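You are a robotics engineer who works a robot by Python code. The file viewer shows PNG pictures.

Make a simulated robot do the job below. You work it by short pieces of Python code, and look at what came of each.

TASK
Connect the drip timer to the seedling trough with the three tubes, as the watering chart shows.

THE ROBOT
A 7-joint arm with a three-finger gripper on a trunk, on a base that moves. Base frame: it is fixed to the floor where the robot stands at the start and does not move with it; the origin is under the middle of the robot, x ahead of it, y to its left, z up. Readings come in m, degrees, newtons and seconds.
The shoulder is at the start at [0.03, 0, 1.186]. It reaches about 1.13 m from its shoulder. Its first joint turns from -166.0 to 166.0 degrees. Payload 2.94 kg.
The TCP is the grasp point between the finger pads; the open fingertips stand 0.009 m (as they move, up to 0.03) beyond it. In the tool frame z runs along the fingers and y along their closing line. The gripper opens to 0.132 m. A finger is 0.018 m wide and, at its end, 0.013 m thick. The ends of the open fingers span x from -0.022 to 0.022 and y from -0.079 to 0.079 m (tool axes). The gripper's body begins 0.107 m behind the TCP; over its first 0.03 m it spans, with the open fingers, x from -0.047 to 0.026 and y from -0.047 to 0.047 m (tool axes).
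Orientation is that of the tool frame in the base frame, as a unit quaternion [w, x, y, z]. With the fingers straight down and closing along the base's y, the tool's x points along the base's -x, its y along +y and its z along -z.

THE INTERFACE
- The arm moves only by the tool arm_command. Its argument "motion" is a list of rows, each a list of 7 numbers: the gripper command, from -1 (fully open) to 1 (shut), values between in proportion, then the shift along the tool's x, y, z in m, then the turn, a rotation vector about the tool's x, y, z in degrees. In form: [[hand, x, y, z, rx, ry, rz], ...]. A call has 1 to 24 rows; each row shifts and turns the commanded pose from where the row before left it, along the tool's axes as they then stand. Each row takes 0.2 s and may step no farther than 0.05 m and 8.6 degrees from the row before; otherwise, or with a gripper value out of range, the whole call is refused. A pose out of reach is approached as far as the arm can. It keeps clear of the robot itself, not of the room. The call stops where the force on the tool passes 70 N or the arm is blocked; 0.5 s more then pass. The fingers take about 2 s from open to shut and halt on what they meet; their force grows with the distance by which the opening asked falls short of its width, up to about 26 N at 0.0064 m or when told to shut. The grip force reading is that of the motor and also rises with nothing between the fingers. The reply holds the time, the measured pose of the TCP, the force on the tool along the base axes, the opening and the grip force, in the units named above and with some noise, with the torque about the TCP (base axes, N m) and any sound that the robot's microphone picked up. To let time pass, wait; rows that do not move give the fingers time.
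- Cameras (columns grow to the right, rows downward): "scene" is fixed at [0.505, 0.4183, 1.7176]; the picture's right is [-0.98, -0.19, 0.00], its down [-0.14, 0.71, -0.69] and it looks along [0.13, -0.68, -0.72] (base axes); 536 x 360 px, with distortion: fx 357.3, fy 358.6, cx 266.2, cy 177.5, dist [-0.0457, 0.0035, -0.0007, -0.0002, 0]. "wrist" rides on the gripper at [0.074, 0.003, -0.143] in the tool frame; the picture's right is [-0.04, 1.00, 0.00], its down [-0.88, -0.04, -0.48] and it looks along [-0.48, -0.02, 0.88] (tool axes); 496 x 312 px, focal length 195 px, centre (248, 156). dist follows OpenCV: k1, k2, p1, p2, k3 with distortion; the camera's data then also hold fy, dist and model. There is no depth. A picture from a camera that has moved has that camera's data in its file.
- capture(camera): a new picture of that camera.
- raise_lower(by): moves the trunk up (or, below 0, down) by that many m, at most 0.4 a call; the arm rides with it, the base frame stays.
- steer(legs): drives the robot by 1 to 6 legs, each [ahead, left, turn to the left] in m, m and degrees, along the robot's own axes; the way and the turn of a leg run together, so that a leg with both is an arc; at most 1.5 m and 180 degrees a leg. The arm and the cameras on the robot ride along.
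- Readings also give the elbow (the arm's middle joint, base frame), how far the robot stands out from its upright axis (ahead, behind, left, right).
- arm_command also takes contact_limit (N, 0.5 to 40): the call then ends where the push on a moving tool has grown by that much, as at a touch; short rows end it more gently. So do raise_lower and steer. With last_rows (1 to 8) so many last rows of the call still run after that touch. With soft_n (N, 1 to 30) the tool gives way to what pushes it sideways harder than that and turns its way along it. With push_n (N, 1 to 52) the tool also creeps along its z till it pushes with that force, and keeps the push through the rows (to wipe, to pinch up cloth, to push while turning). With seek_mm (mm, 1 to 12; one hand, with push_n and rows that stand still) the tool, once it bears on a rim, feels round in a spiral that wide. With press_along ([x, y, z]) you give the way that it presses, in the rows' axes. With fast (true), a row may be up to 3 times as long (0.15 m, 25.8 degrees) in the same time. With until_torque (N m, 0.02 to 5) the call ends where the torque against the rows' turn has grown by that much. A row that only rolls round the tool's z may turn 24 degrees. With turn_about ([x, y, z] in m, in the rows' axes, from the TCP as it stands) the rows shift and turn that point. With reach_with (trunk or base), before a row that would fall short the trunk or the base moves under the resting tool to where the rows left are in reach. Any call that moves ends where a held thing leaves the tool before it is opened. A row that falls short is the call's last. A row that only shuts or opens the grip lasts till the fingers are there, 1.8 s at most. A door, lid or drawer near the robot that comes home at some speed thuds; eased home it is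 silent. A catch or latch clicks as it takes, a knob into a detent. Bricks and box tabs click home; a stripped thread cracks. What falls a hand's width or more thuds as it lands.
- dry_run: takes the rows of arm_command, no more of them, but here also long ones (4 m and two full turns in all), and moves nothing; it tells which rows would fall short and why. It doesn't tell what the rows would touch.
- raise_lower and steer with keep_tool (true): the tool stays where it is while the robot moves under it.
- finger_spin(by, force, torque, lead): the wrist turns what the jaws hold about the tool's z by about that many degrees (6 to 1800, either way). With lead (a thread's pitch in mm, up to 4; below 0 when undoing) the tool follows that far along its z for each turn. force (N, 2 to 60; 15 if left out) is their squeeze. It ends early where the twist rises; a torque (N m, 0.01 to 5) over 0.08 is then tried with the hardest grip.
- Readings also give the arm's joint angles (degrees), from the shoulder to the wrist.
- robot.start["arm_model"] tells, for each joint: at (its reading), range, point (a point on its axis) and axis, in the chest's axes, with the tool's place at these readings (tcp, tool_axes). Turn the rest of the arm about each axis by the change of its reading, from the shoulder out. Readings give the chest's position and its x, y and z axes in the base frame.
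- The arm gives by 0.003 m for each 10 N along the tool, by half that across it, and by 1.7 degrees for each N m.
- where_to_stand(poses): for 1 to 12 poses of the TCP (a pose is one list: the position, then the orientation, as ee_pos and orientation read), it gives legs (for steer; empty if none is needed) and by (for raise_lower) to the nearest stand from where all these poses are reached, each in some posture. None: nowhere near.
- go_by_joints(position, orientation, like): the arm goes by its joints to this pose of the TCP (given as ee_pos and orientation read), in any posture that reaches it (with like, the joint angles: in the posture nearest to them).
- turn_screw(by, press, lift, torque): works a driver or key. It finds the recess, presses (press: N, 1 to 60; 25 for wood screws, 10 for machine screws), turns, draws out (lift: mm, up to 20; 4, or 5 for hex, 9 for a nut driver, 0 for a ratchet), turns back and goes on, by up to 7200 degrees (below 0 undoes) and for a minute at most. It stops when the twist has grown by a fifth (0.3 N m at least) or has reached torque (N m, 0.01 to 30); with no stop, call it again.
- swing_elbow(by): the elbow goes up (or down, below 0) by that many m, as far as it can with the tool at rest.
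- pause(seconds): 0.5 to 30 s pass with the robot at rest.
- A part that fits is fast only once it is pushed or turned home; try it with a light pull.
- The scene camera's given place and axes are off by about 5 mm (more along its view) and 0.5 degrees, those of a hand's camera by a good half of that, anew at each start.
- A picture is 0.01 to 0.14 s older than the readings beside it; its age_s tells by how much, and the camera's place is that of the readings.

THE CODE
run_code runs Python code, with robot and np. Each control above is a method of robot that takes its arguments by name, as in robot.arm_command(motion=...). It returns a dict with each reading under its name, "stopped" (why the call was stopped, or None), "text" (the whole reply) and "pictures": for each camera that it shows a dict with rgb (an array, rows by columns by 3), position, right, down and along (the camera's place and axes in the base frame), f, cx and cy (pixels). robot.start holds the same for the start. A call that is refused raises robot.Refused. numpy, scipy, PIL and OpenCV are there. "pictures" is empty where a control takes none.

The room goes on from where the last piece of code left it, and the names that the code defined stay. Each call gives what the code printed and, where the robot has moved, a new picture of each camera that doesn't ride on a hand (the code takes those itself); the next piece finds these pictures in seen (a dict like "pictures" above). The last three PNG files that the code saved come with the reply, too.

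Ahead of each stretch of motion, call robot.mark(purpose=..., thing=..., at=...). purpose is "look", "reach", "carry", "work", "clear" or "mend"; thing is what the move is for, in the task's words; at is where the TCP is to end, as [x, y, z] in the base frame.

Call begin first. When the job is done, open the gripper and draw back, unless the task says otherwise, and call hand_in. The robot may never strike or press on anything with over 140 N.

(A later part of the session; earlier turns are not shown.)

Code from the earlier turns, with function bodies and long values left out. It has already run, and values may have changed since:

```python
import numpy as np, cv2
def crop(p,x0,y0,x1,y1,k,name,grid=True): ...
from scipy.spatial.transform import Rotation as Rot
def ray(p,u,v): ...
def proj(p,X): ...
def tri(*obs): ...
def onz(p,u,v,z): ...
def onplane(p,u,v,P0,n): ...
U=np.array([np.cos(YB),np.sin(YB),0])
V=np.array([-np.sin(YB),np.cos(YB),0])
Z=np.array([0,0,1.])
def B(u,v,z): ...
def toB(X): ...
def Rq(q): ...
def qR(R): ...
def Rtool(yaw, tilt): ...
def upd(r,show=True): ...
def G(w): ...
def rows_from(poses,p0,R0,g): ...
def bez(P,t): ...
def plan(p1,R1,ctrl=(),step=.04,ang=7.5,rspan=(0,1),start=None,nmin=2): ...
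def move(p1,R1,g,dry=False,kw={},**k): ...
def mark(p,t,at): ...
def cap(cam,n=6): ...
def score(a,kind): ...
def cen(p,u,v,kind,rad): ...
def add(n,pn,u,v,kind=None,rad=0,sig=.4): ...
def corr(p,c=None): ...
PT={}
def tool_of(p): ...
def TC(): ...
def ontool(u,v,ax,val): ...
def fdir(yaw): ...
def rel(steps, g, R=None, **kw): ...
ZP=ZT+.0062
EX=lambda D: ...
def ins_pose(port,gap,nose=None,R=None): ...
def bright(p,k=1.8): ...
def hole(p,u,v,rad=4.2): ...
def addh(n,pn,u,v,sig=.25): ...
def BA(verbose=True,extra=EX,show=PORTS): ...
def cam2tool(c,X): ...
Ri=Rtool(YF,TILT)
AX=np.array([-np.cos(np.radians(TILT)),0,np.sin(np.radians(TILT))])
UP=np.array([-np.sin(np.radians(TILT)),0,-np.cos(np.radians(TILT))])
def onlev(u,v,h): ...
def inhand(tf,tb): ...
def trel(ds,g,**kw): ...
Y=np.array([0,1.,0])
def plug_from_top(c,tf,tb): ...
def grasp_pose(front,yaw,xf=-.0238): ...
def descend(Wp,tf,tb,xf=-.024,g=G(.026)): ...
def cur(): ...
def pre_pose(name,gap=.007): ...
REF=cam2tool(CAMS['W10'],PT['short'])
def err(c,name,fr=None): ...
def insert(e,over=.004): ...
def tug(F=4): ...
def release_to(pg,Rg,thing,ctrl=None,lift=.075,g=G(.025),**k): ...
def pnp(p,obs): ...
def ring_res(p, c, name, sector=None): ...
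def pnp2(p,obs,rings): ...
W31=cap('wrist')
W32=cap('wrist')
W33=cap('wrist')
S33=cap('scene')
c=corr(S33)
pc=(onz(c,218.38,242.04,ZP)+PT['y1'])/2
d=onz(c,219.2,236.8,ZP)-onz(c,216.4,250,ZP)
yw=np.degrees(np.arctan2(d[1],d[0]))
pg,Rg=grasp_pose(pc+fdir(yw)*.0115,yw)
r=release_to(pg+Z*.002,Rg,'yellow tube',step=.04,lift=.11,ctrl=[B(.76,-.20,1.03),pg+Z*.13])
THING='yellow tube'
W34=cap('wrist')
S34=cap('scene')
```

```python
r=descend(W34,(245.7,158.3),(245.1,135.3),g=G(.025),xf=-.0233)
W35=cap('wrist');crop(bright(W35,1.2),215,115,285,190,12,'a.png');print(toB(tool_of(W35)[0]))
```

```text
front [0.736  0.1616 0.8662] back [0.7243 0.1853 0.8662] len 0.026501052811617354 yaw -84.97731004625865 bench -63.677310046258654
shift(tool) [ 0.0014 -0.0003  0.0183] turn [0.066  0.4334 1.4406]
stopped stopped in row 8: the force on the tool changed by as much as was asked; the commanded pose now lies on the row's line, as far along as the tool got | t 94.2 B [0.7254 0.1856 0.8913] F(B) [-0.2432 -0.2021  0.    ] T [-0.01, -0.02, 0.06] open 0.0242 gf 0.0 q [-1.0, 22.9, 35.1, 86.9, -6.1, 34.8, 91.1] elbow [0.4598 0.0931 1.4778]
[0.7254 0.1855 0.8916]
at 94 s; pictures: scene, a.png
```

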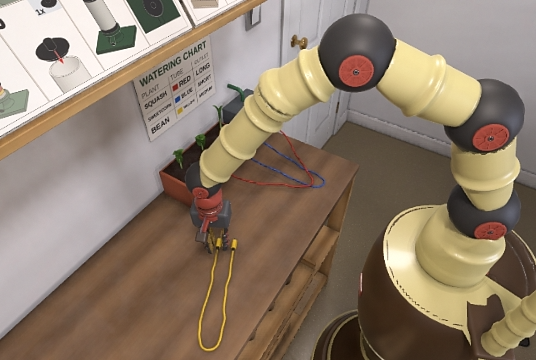

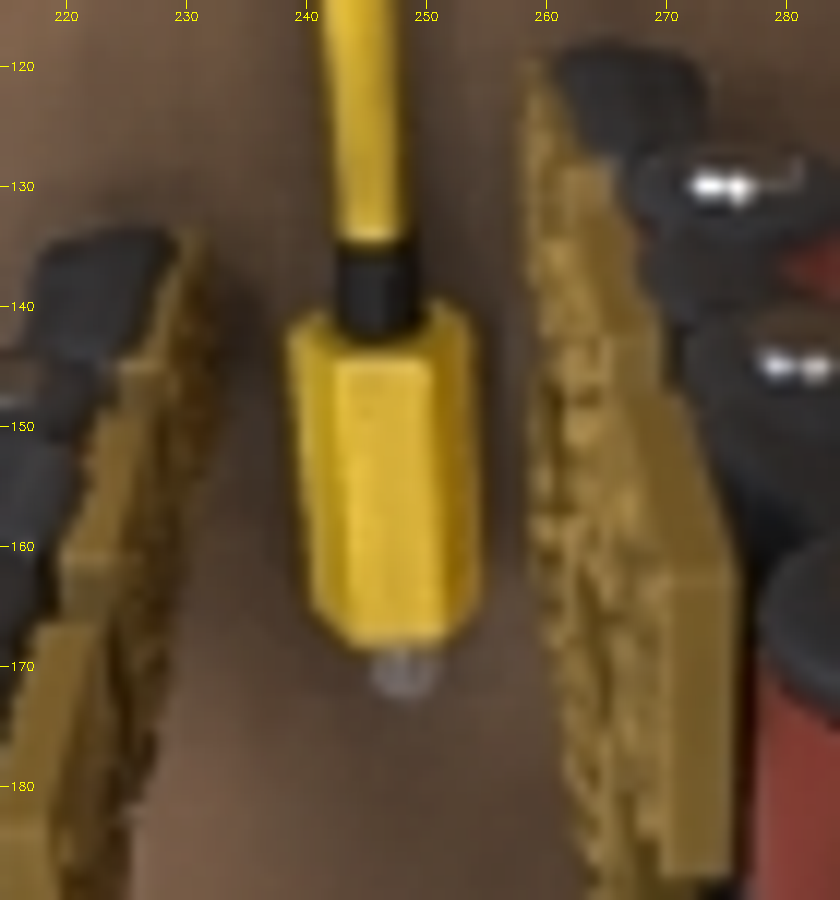

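```python
r=trel([-AX*.0006+Y*.0005,AX*0],1)
W36=cap('wrist');crop(bright(W36,1.2),220,125,275,185,12,'a.png')
assert .011<r['opening']<.016
p0,R0=cur();p1=pre_pose('bean')-Z*.0006
mark('carry',THING,p1+U*.0165)
r=move(p1,Ri,1,ctrl=[p0+Z*.04+U*.01-V*.01,p1-U*.055],rspan=(.08,.92),step=.025,ang=6.5)
W37=cap('wrist');S37=cap('scene');crop(bright(W37,1.5),220,130,275,200,14,'b.png');crop(W37,0,0,496,312,3,'c.png')
```

```text
stopped None | t 95.4 B [0.7244 0.1867 0.8895] F(B) [-0.7817 -0.1974  0.1   ] T [0.01, 0.01, 0.0] open 0.0137 gf 26.2 q [-1.0, 23.0, 35.1, 86.8, -6.2, 34.9, 91.3] elbow [0.4597 0.0956 1.474 ]
stopped None | t 99.5 B [0.8345 0.067  0.932 ] F(B) [-0.0885  0.5022 -0.9   ] T [-0.02, 0.0, 0.03] open 0.0137 gf 26.0 q [13.8, 28.2, 28.9, 78.4, -0.2, 41.2, 7.8] elbow [0.4984 0.0222 1.4691]
at 100 s; pictures: scene, a.png, b.png, c.png
```

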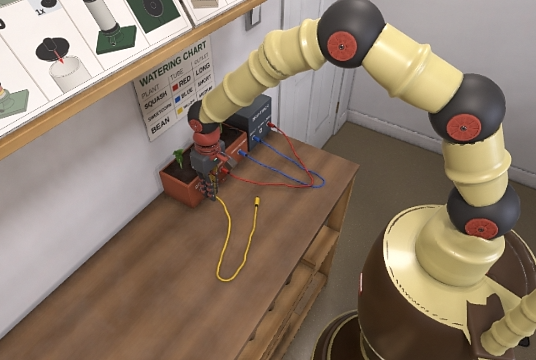

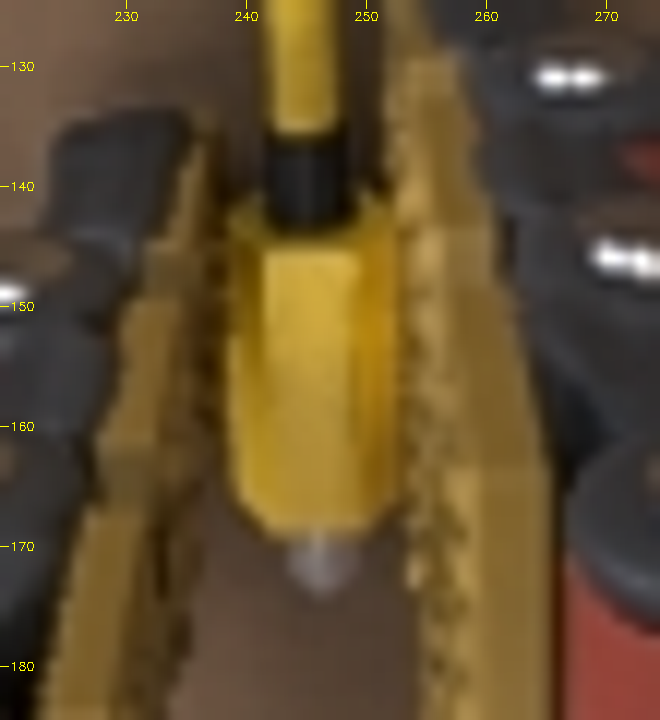

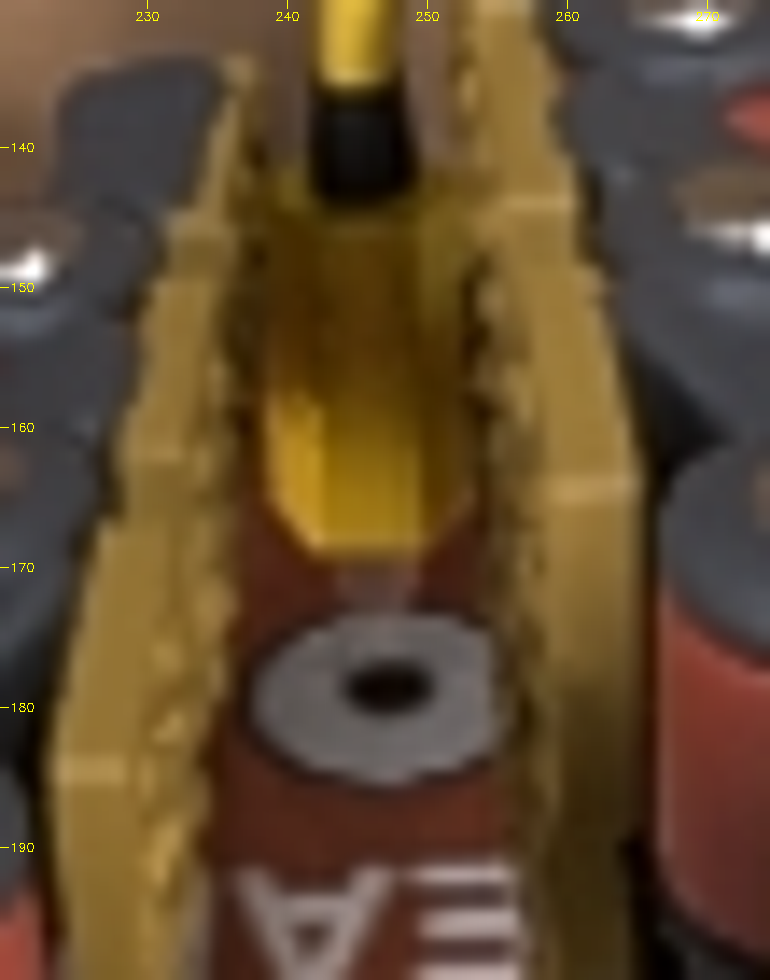

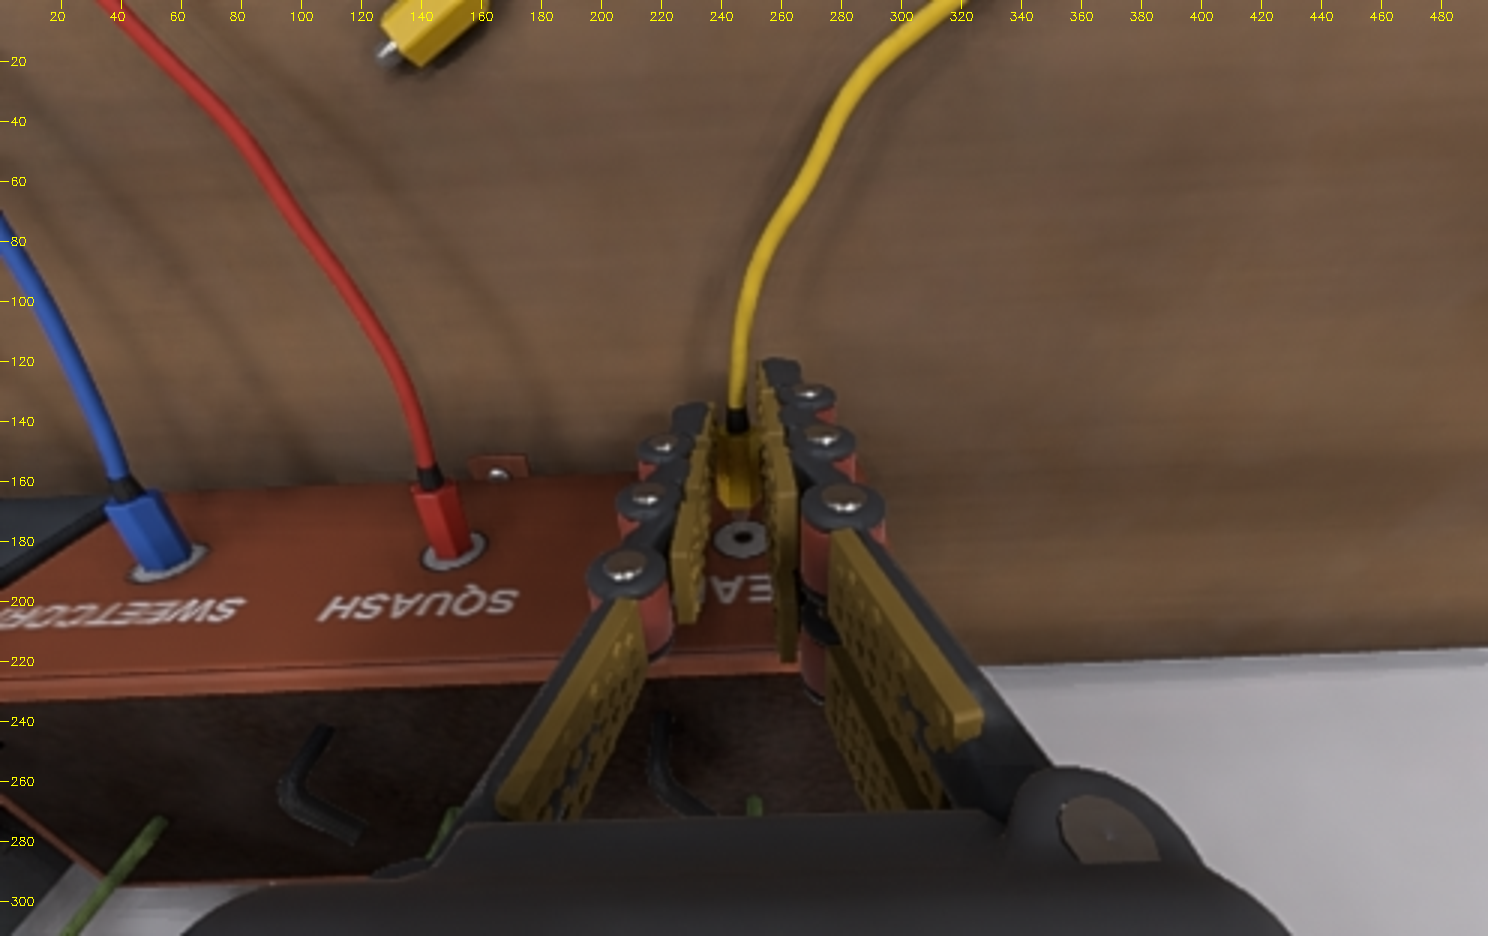

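```python
RR=.0101
c=pnp2(W37,{'bean':(247.1,178.6)},['squash','corn'])
e=err(c,'bean',REF+AX*.0006);print(toB(tool_of(W37)[0]))
assert abs(e[1])<.002 and abs(e@UP)<.002
r=insert(e-UP*(e@UP)*.4,over=.0045)
W38=cap('wrist');crop(bright(W38,2),220,130,275,200,12,'a.png')
```

```text
pnp {'bean': (247.25, 178.65)} [-0.0002  0.0001 -0.0006] 21 [-0.4 -1.2  0.3  0.3  0.   1.2  0.5 -0.7 -0.5 -1.2 -1.8 -0.8 -1.1 -0.8
 -0.2  1.2  0.6  0.  -2.  -1.4  0.1  0.5  0.8]
to seat: along 0.0164 left 0.0007 up 0.0004
[0.8337 0.0663 0.9323]
stopped None | t 103.1 B [0.8493 0.0681 0.9309] F(B) [-12.2179  -1.9729   2.8   ] T [0.07, 0.21, -0.05] open 0.0137 gf 25.9 q [13.9, 31.3, 27.4, 75.0, -0.3, 43.8, 7.8] elbow [0.5096 0.0239 1.4547]
['heard: snap']
at 103 s; pictures: scene, a.png
```

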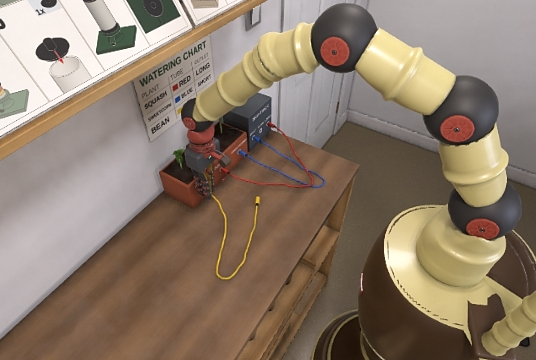

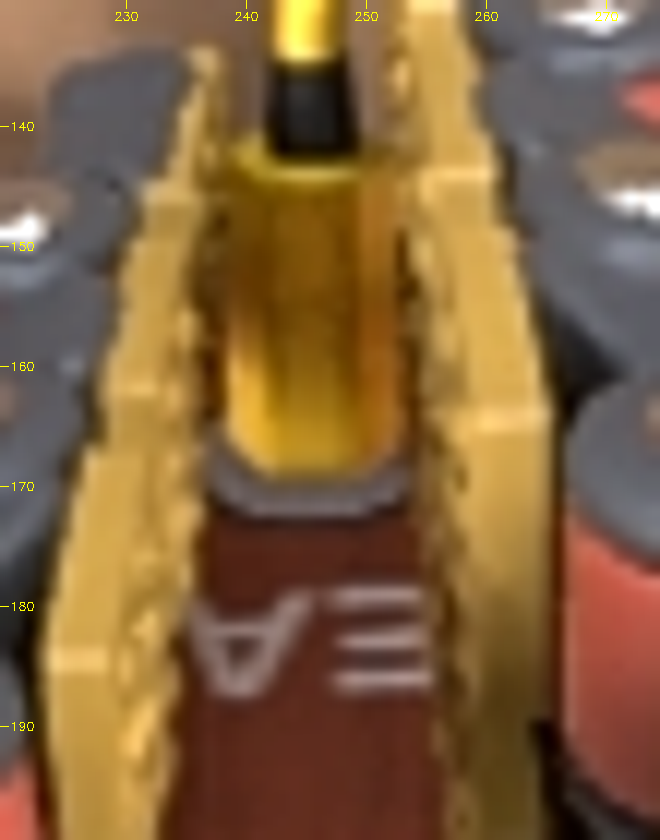

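```python
r=tug(3.5)
W39=cap('wrist');S39=cap('scene');crop(bright(W39,2),220,130,275,200,10,'a.png');crop(S39,200,105,340,290,6,'b.png');crop(S39,240,185,280,230,20,'c.png')
q=cen(S39,257.5,200,'y',5);print(q,toB(onz(corr(S39),*q,ZP)))
```

```text
stopped None | t 104.2 B [0.8491 0.068  0.9306] F(B) [ 4.7486 -0.6172 -2.4   ] T [-0.03, -0.04, -0.01] open 0.0137 gf 26.0 q [13.9, 30.1, 28.0, 76.2, -0.2, 42.3, 7.7] elbow [0.5037 0.022  1.4629]
(np.float64(257.16), np.float64(199.54)) [ 0.7262 -0.0183  0.8662]
at 104 s; pictures: scene, a.png, b.png, c.png
```

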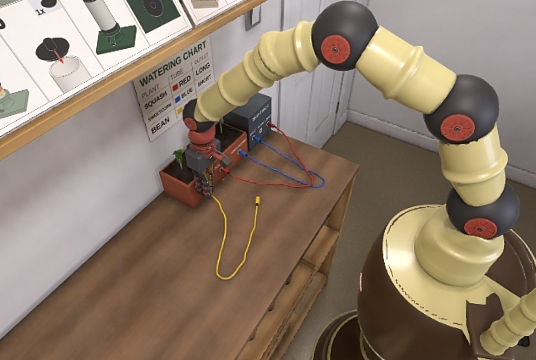

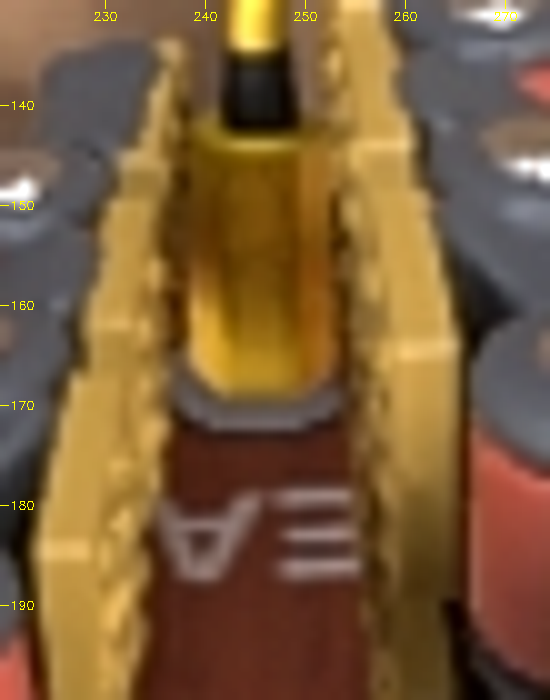

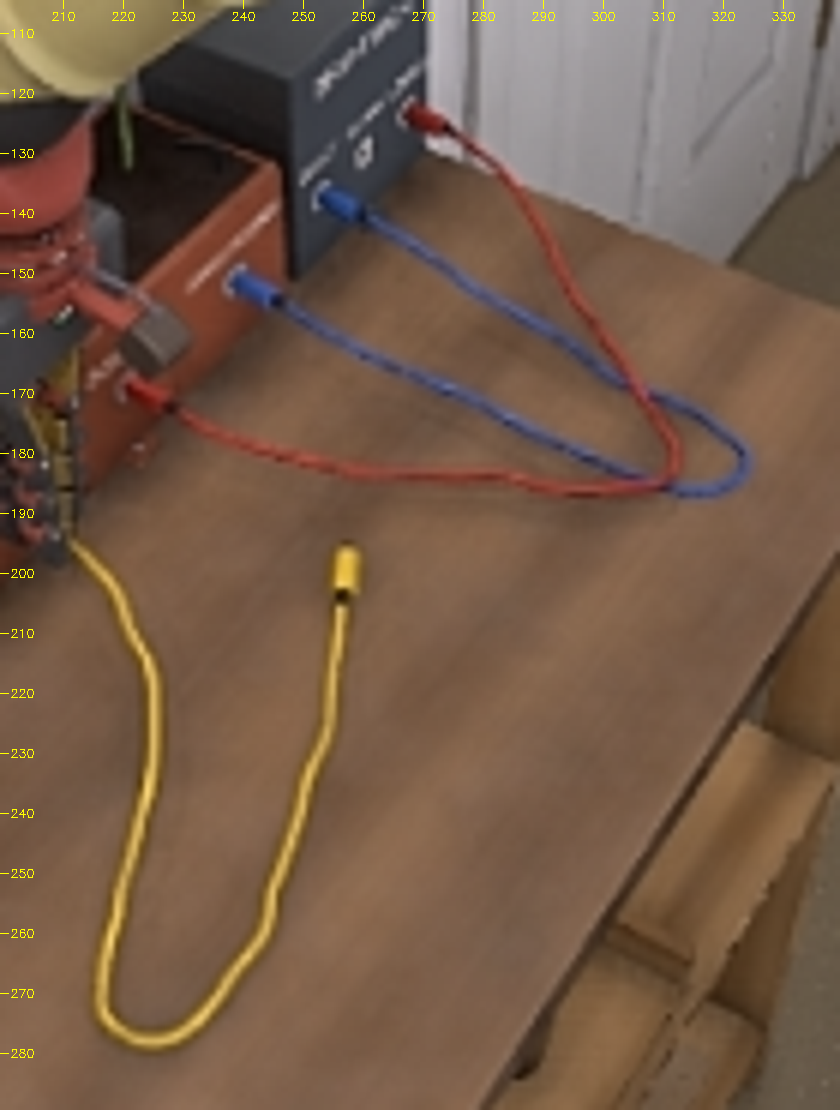

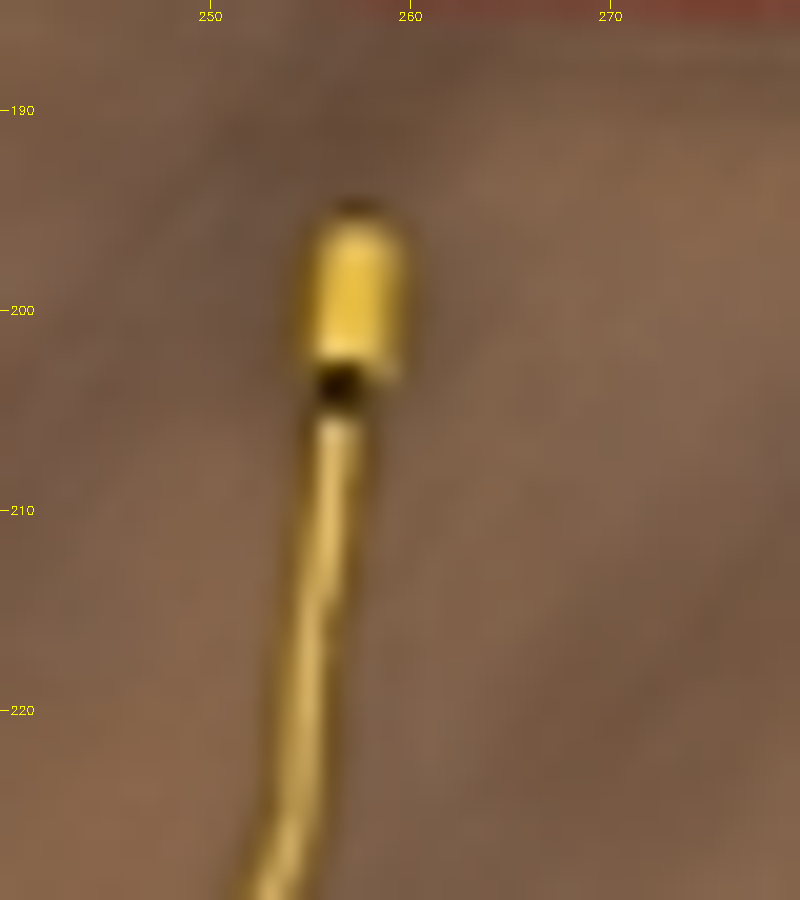

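```python
c=corr(S39);pc=onz(c,*q,ZP);d=onz(c,257.3,195,ZP)-onz(c,256.3,207,ZP);yw=np.degrees(np.arctan2(d[1],d[0]));print(yw+21.3)
pg,Rg=grasp_pose(pc+fdir(yw)*.0115,yw)
r=release_to(pg+Z*.002,Rg,'yellow tube',step=.03,lift=.08,ctrl=[pg+Z*.10])
W40=cap('wrist');crop(bright(W40,1.2),200,100,300,200,11,'a.png');crop(W40,0,0,496,312,3,'b.png');print(toB(tool_of(W40)[0]),toB(pg))
```

```text
-60.1973853306159
stopped None | t 105.6 B [0.8478 0.0686 0.9318] F(B) [-0.1611  0.6885 -0.2   ] T [-0.02, -0.02, 0.02] open 0.0235 gf 0.5 q [13.9, 30.1, 28.0, 76.2, -0.2, 42.4, 7.7] elbow [0.506  0.0247 1.4619]
stopped None | t 108.7 B [ 0.7195 -0.0068  0.9089] F(B) [ 0.4248 -0.2637 -0.2   ] T [-0.04, 0.01, 0.01] open 0.0251 gf 0.0 q [18.8, 15.6, 36.9, 94.6, -4.8, 31.3, 67.1] elbow [ 0.4481 -0.0103  1.5028]
[ 0.719  -0.0071  0.9114] [ 0.7194 -0.0065  0.8905]
at 109 s; pictures: scene, a.png, b.png
```

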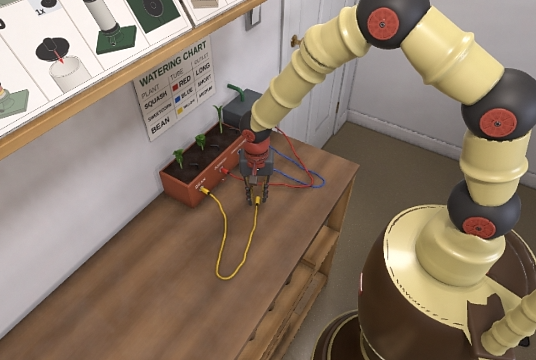

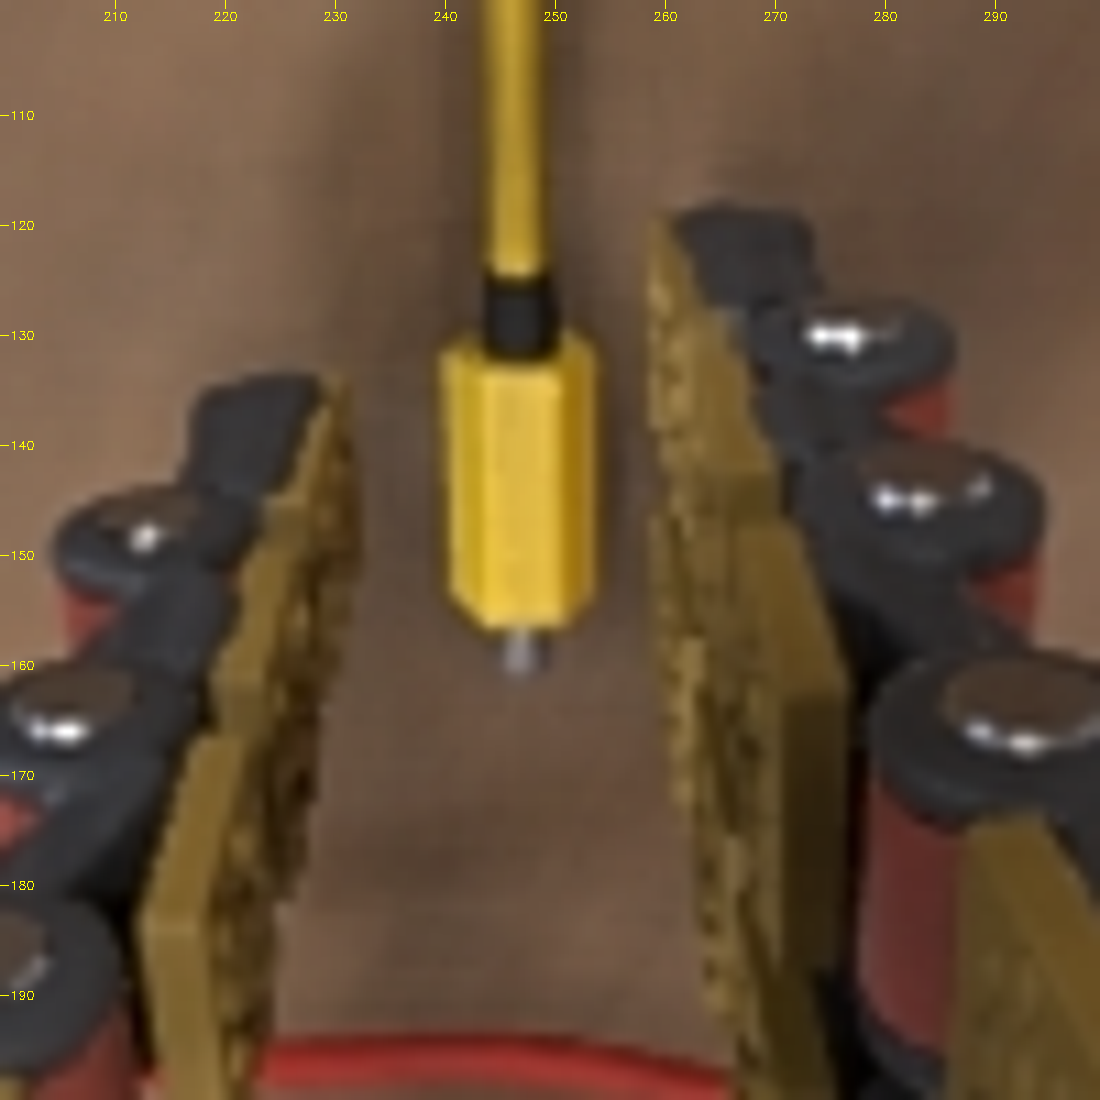

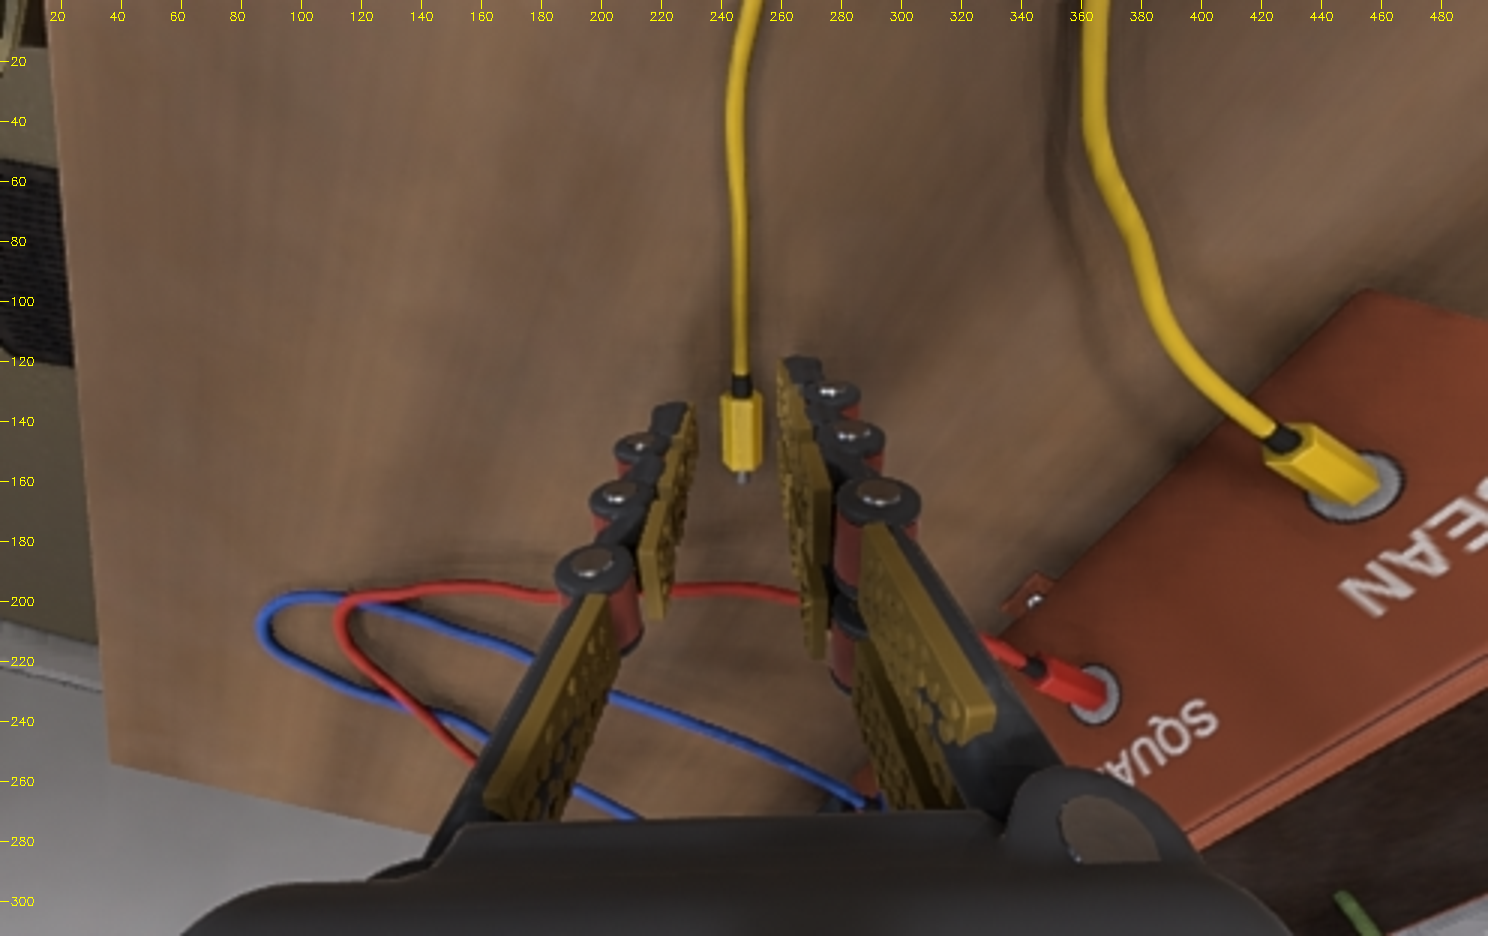

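```python
r=descend(W40,(247.1,156.6),(246.9,133.2),g=G(.025),xf=-.0237)
W41=cap('wrist');crop(bright(W41,1.2),215,115,285,190,12,'a.png');print(toB(tool_of(W41)[0]))
```

```text
front [ 0.7313 -0.0275  0.8662] back [ 0.7188 -0.0037  0.8662] len 0.026895666170843557 yaw -83.62595646554762 bench -62.32595646554762
shift(tool) [0.0029 0.0015 0.0208] turn [ 0.071  -0.0546  2.0681]
stopped stopped in row 8: the force on the tool changed by as much as was asked; the commanded pose now lies on the row's line, as far along as the tool got | t 110.9 B [ 0.7194 -0.0047  0.8902] F(B) [-0.6838  0.3774 -0.3   ] T [0.0, 0.01, 0.0] open 0.0251 gf 0.0 q [18.6, 17.4, 37.8, 93.6, -5.1, 29.8, 69.4] elbow [ 0.4566 -0.0062  1.4927]
[ 0.7211 -0.0044  0.8919]
at 111 s; pictures: scene, a.png
```

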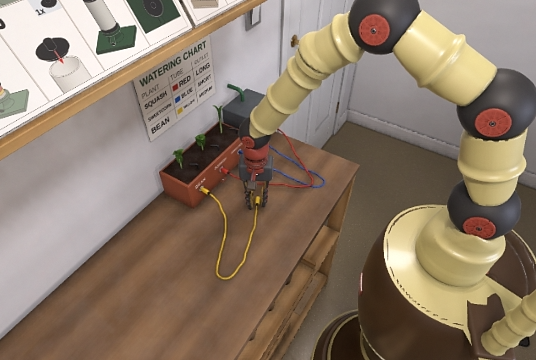

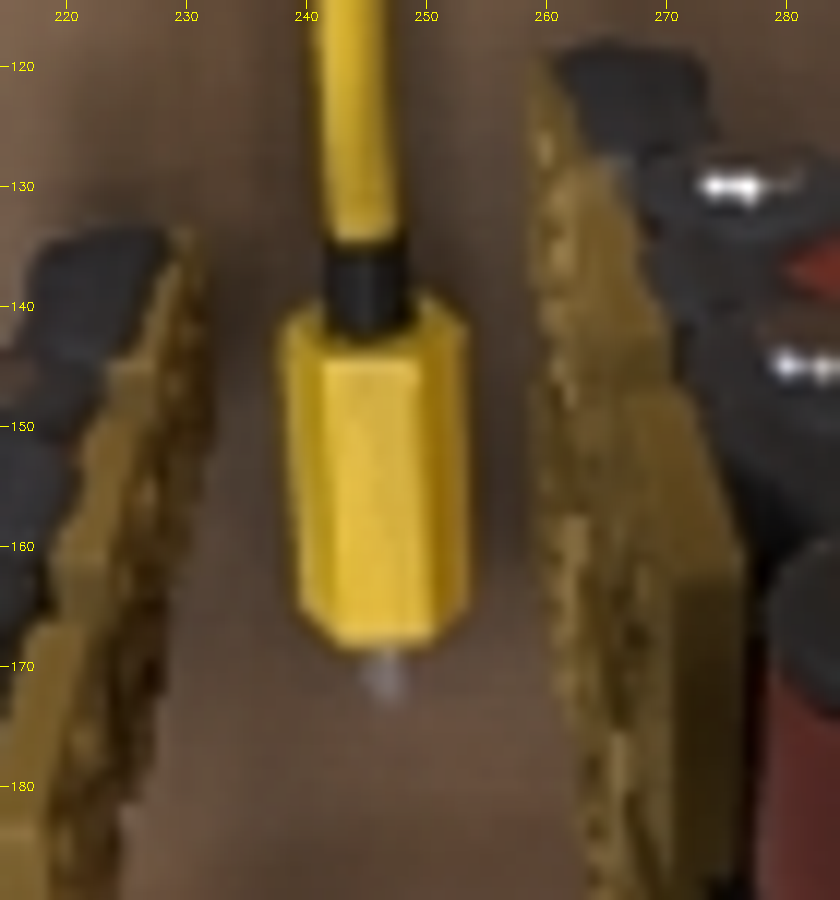

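```python
r=trel([-AX*.0006,AX*0],1)
W42=cap('wrist');crop(bright(W42,1.2),220,125,275,185,12,'a.png')
assert .011<r['opening']<.016
p0,R0=cur();p1=pre_pose('medium')-Z*.0008
ctrl=[p0+Z*.12,B(.74,-.28,1.04),p1-U*.04+Z*.02]
ps,_,_=plan(p1,Ri,ctrl=ctrl,rspan=(.1,.85),step=.035,ang=6.5);print(len(ps),np.array([toB(p) for p,_ in ps])[-12:])
mark('carry',THING,p1+U*.0165)
r=move(p1,Ri,1,ctrl=ctrl,rspan=(.1,.85),step=.035,ang=6.5)
W43=cap('wrist');S43=cap('scene');crop(bright(W43,1.5),220,130,275,200,14,'b.png');crop(W43,0,0,496,312,3,'c.png')
```

```text
stopped None | t 112.0 B [ 0.7193 -0.0039  0.8891] F(B) [ 0.5227  0.3111 -1.2   ] T [-0.01, -0.02, 0.0] open 0.0142 gf 26.5 q [18.6, 17.4, 37.8, 93.6, -5.1, 29.8, 69.4] elbow [ 0.4613 -0.0035  1.4916]
17 [[ 0.7338 -0.1098  0.9872]
 [ 0.7406 -0.143   0.9935]
 [ 0.749  -0.175   0.9952]
 [ 0.7586 -0.2034  0.9927]
 [ 0.7693 -0.2266  0.9865]
 [ 0.7806 -0.2441  0.9779]
 [ 0.792  -0.2558  0.9679]
 [ 0.803  -0.2627  0.9578]
 [ 0.8133 -0.266   0.9487]
 [ 0.8223 -0.2672  0.9413]
 [ 0.83   -0.2673  0.9359]
 [ 0.836  -0.2673  0.9324]]
stopped None | t 116.5 B [ 0.8337 -0.2698  0.9327] F(B) [0.1137 0.259  0.5   ] T [0.03, -0.03, 0.0] open 0.0142 gf 26.0 q [42.9, 33.5, 26.4, 71.6, 1.8, 45.1, -22.9] elbow [ 0.4987 -0.1439  1.4507]
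at 117 s; pictures: scene, a.png, b.png, c.png
```

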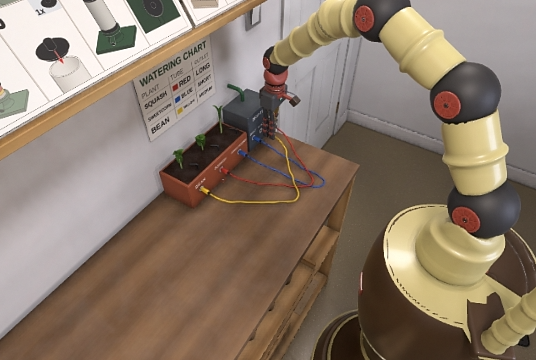

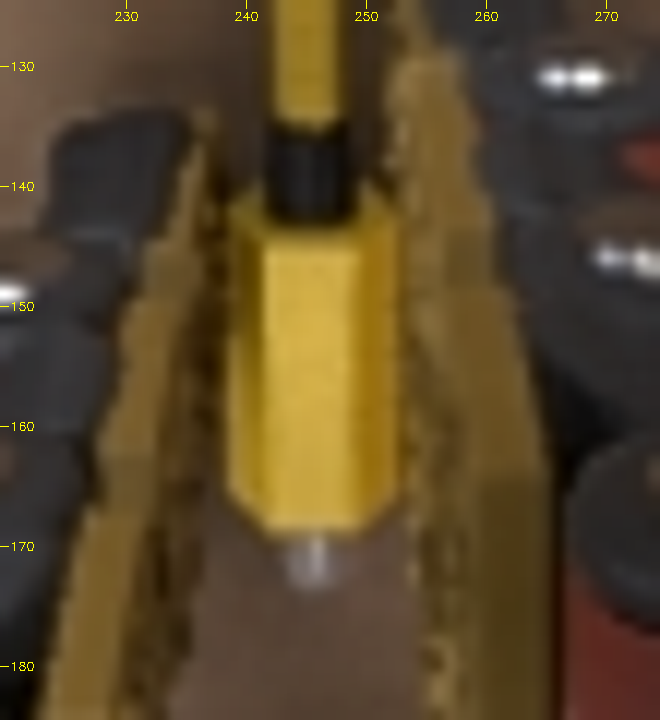

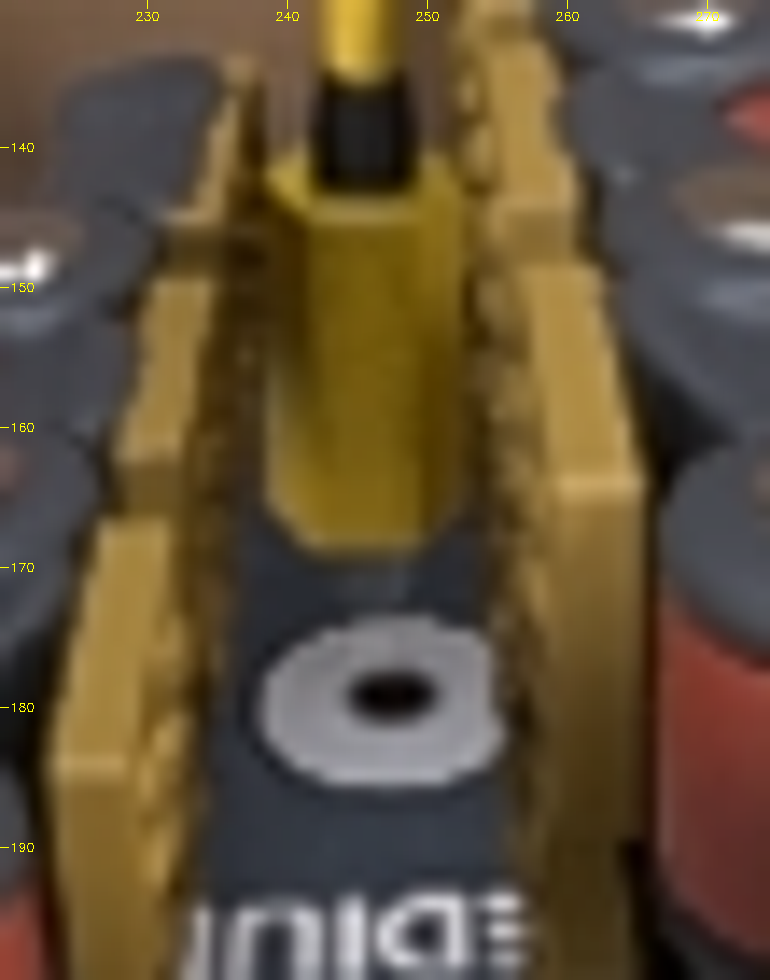

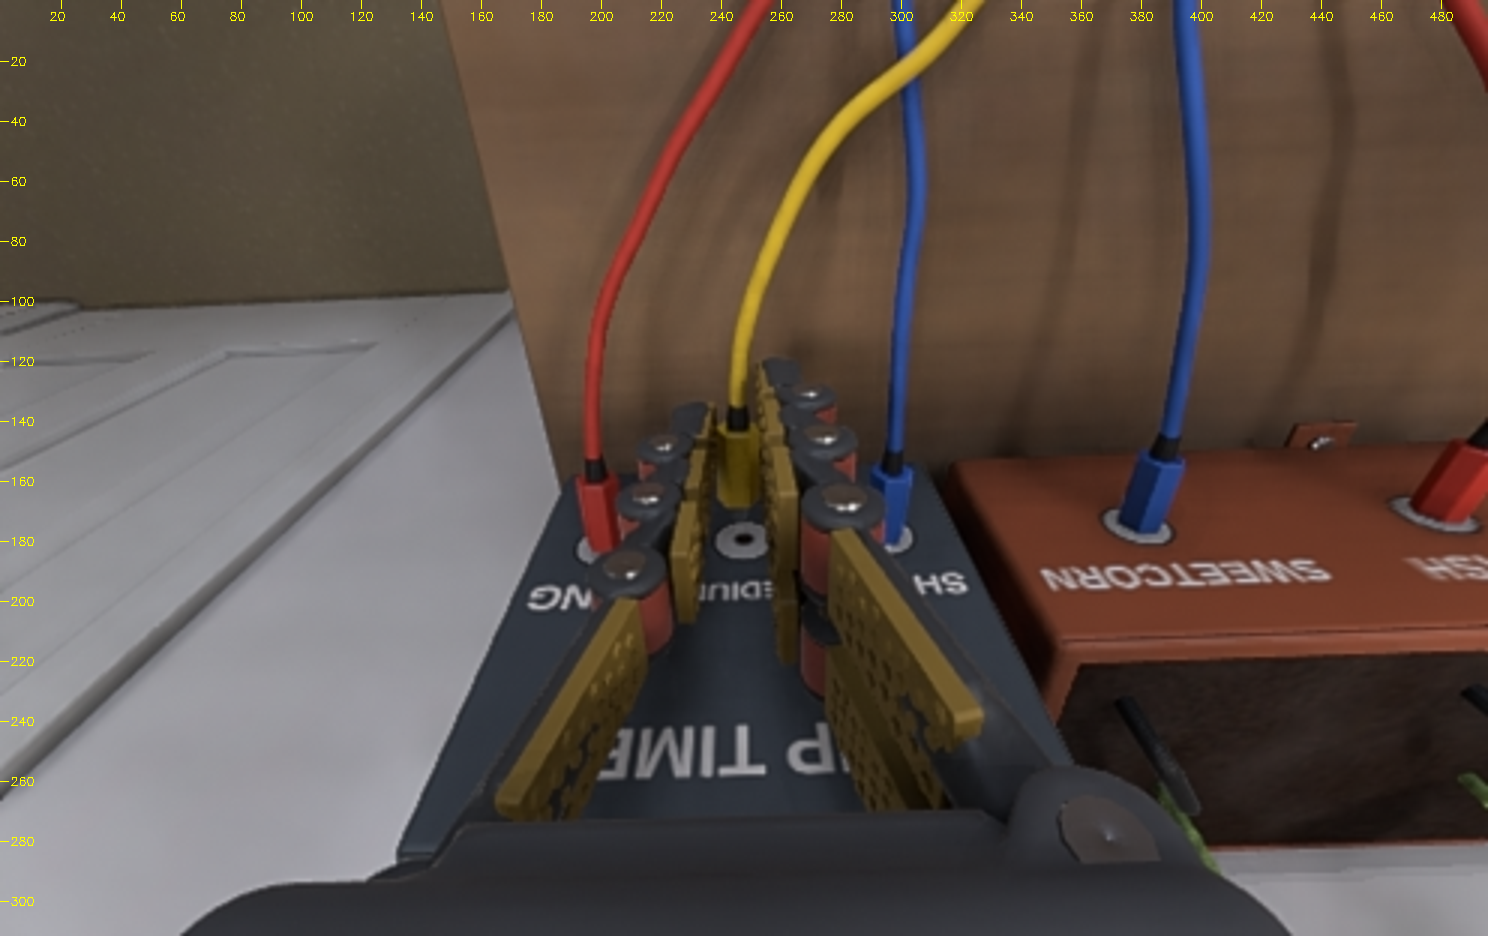

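```python
c=pnp2(W43,{'medium':(247.5,179.1)},['squash','corn'])
e=err(c,'medium',REF+AX*.0003);print(toB(tool_of(W43)[0]))
fr,dd=inhand((245.5,168.7),(245.4,144.8))
nose=fr+dd*.0095
Uc=cam2tool(c,PT['medium']+U*.1)-cam2tool(c,PT['medium']);Uc/=np.linalg.norm(Uc);print('hole axis in tool',Uc,np.degrees(Uc[1]))
dy=np.clip(np.degrees(Uc[1]-dd[1])*.8,-3,3);Rr=Rot.from_rotvec(UP*np.radians(dy))
h=cam2tool(c,PT['medium']);n2=Rr.apply(nose);lat=h[1]-n2[1]-Uc[1]*((h-n2)@AX)*0;print(dy,'nose',nose,n2,'hole',h,'lat',lat)
assert abs(lat)<.003 and abs(e@UP)<.002
mark('work',THING,cur()[0]+U*(e@AX))
I=Rot.identity();L=e@AX+.005;first=e@AX-.0115;latv=Y*lat+UP*(e@UP)*.7
ps=[(AX*first/2+latv*.7,Rot.from_rotvec(UP*np.radians(dy)*.7)),(AX*first+latv,Rr)]
n=int(np.ceil((L-first)/.0012));ps+=[(AX*(first+(L-first)*(i+1)/n)+latv,Rr) for i in range(n)]
r=upd(robot.arm_command(motion=rows_from(ps,np.zeros(3),I,1),contact_limit=18));print([l for l in r['text'].split('\n') if 'heard' in l])
W44=cap('wrist');crop(bright(W44,2),220,130,275,200,12,'a.png')
```

```text
pnp {'medium': (247.55, 179.22)} [-0.     -0.0003 -0.0007] 21 [-0.4  5.3 -0.5 -0.5 -1.6  1.4 -0.2  0.6 -2.   1.  -0.1 -0.1 -0.2  0.4
 -0.3 -0.3  0.9  1.2 -0.3  0.  -0.8 -0.3  0.5]
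to seat: along 0.0184 left 0.0007 up -0.0010
[ 0.8353 -0.268   0.9345]
body front [-0.0234 -0.0011  0.0257] back [0.0026 0.0001 0.0244] len 0.02606577831014426 yaw in hand -2.5345802139385505
hole axis in tool [-0.9984 -0.0059  0.0568] -0.3379101454964496
1.7566747995555059 nose [-0.0329 -0.0015  0.0262] [-0.0329 -0.0004  0.0262] hole [-0.0414  0.0001  0.0268] lat 0.0005525425925794136
stopped None | t 120.0 B [ 0.8517 -0.2684  0.9314] F(B) [-12.6427  -1.7092   2.2   ] T [0.06, 0.28, -0.1] open 0.0142 gf 26.0 q [42.2, 37.2, 24.7, 67.6, 1.3, 48.0, -23.2] elbow [ 0.5151 -0.1455  1.4333]
['heard: snap']
at 120 s; pictures: scene, a.png
```

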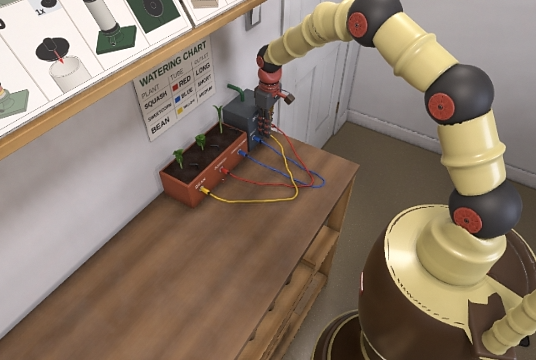

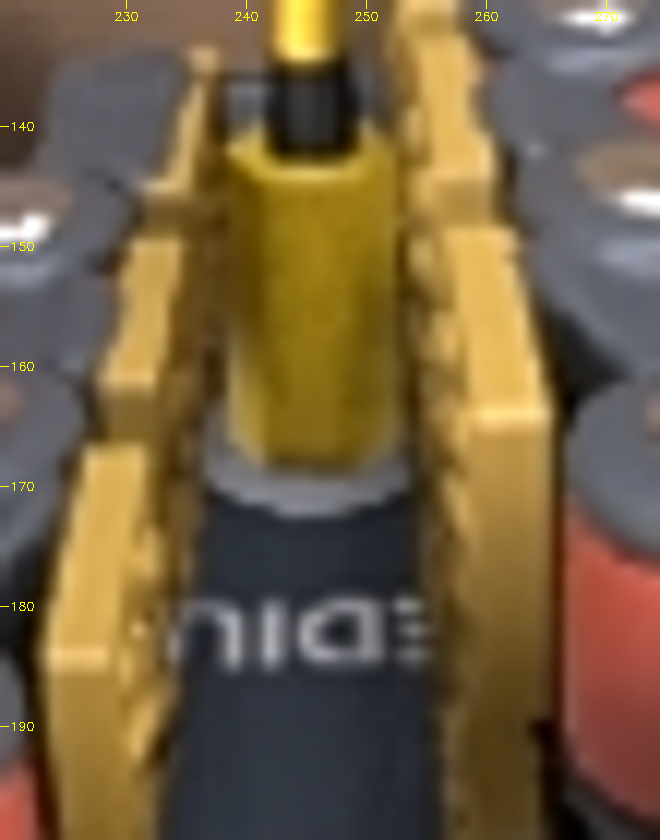

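```python
r=tug(3.5)
W45=cap('wrist');crop(bright(W45,2),220,130,275,200,10,'a.png')
assert toB(np.array(r['wrist_force']))[0]>2
p1=B(.76,-.20,1.04);mark('clear',THING,p1)
trel([AX*.001,AX*0],[G(.023)]*2)
p0,R0=cur();ps,_,_=plan(p1,Ri,ctrl=[p0+Z*.09-U*.008],step=.02)
g=[G(.023) if p[2]<p0[2]+.05 else -1 for p,_ in ps]
r=upd(robot.arm_command(motion=rows_from(ps,p0,R0,g)))
W46=cap('wrist');S46=cap('scene');crop(bright(W46,1.2),0,0,496,312,3,'b.png');crop(S46,150,75,335,225,7,'c.png')
```

```text
stopped None | t 121.1 B [ 0.8513 -0.2683  0.9311] F(B) [ 4.2276 -2.8597 -2.1   ] T [-0.06, 0.03, -0.08] open 0.0142 gf 25.6 q [42.3, 35.9, 25.3, 69.0, 1.6, 46.4, -23.7] elbow [ 0.5106 -0.1426  1.4372]
stopped None | t 122.2 B [ 0.8503 -0.2671  0.9326] F(B) [-0.1342 -0.4817 -0.7   ] T [0.02, 0.05, 0.0] open 0.0223 gf 0.0 q [42.3, 35.9, 25.3, 68.9, 1.7, 46.6, -23.7] elbow [ 0.5106 -0.1426  1.4372]
stopped None | t 124.6 B [ 0.7596 -0.1993  1.0401] F(B) [ 0.668  -0.0616  0.4   ] T [0.03, 0.02, 0.0] open 0.1317 gf 0.1 q [39.4, 14.4, 27.8, 87.1, 1.5, 47.4, -19.2] elbow [ 0.409  -0.0928  1.5382]
at 125 s; pictures: scene, a.png, b.png, c.png
```

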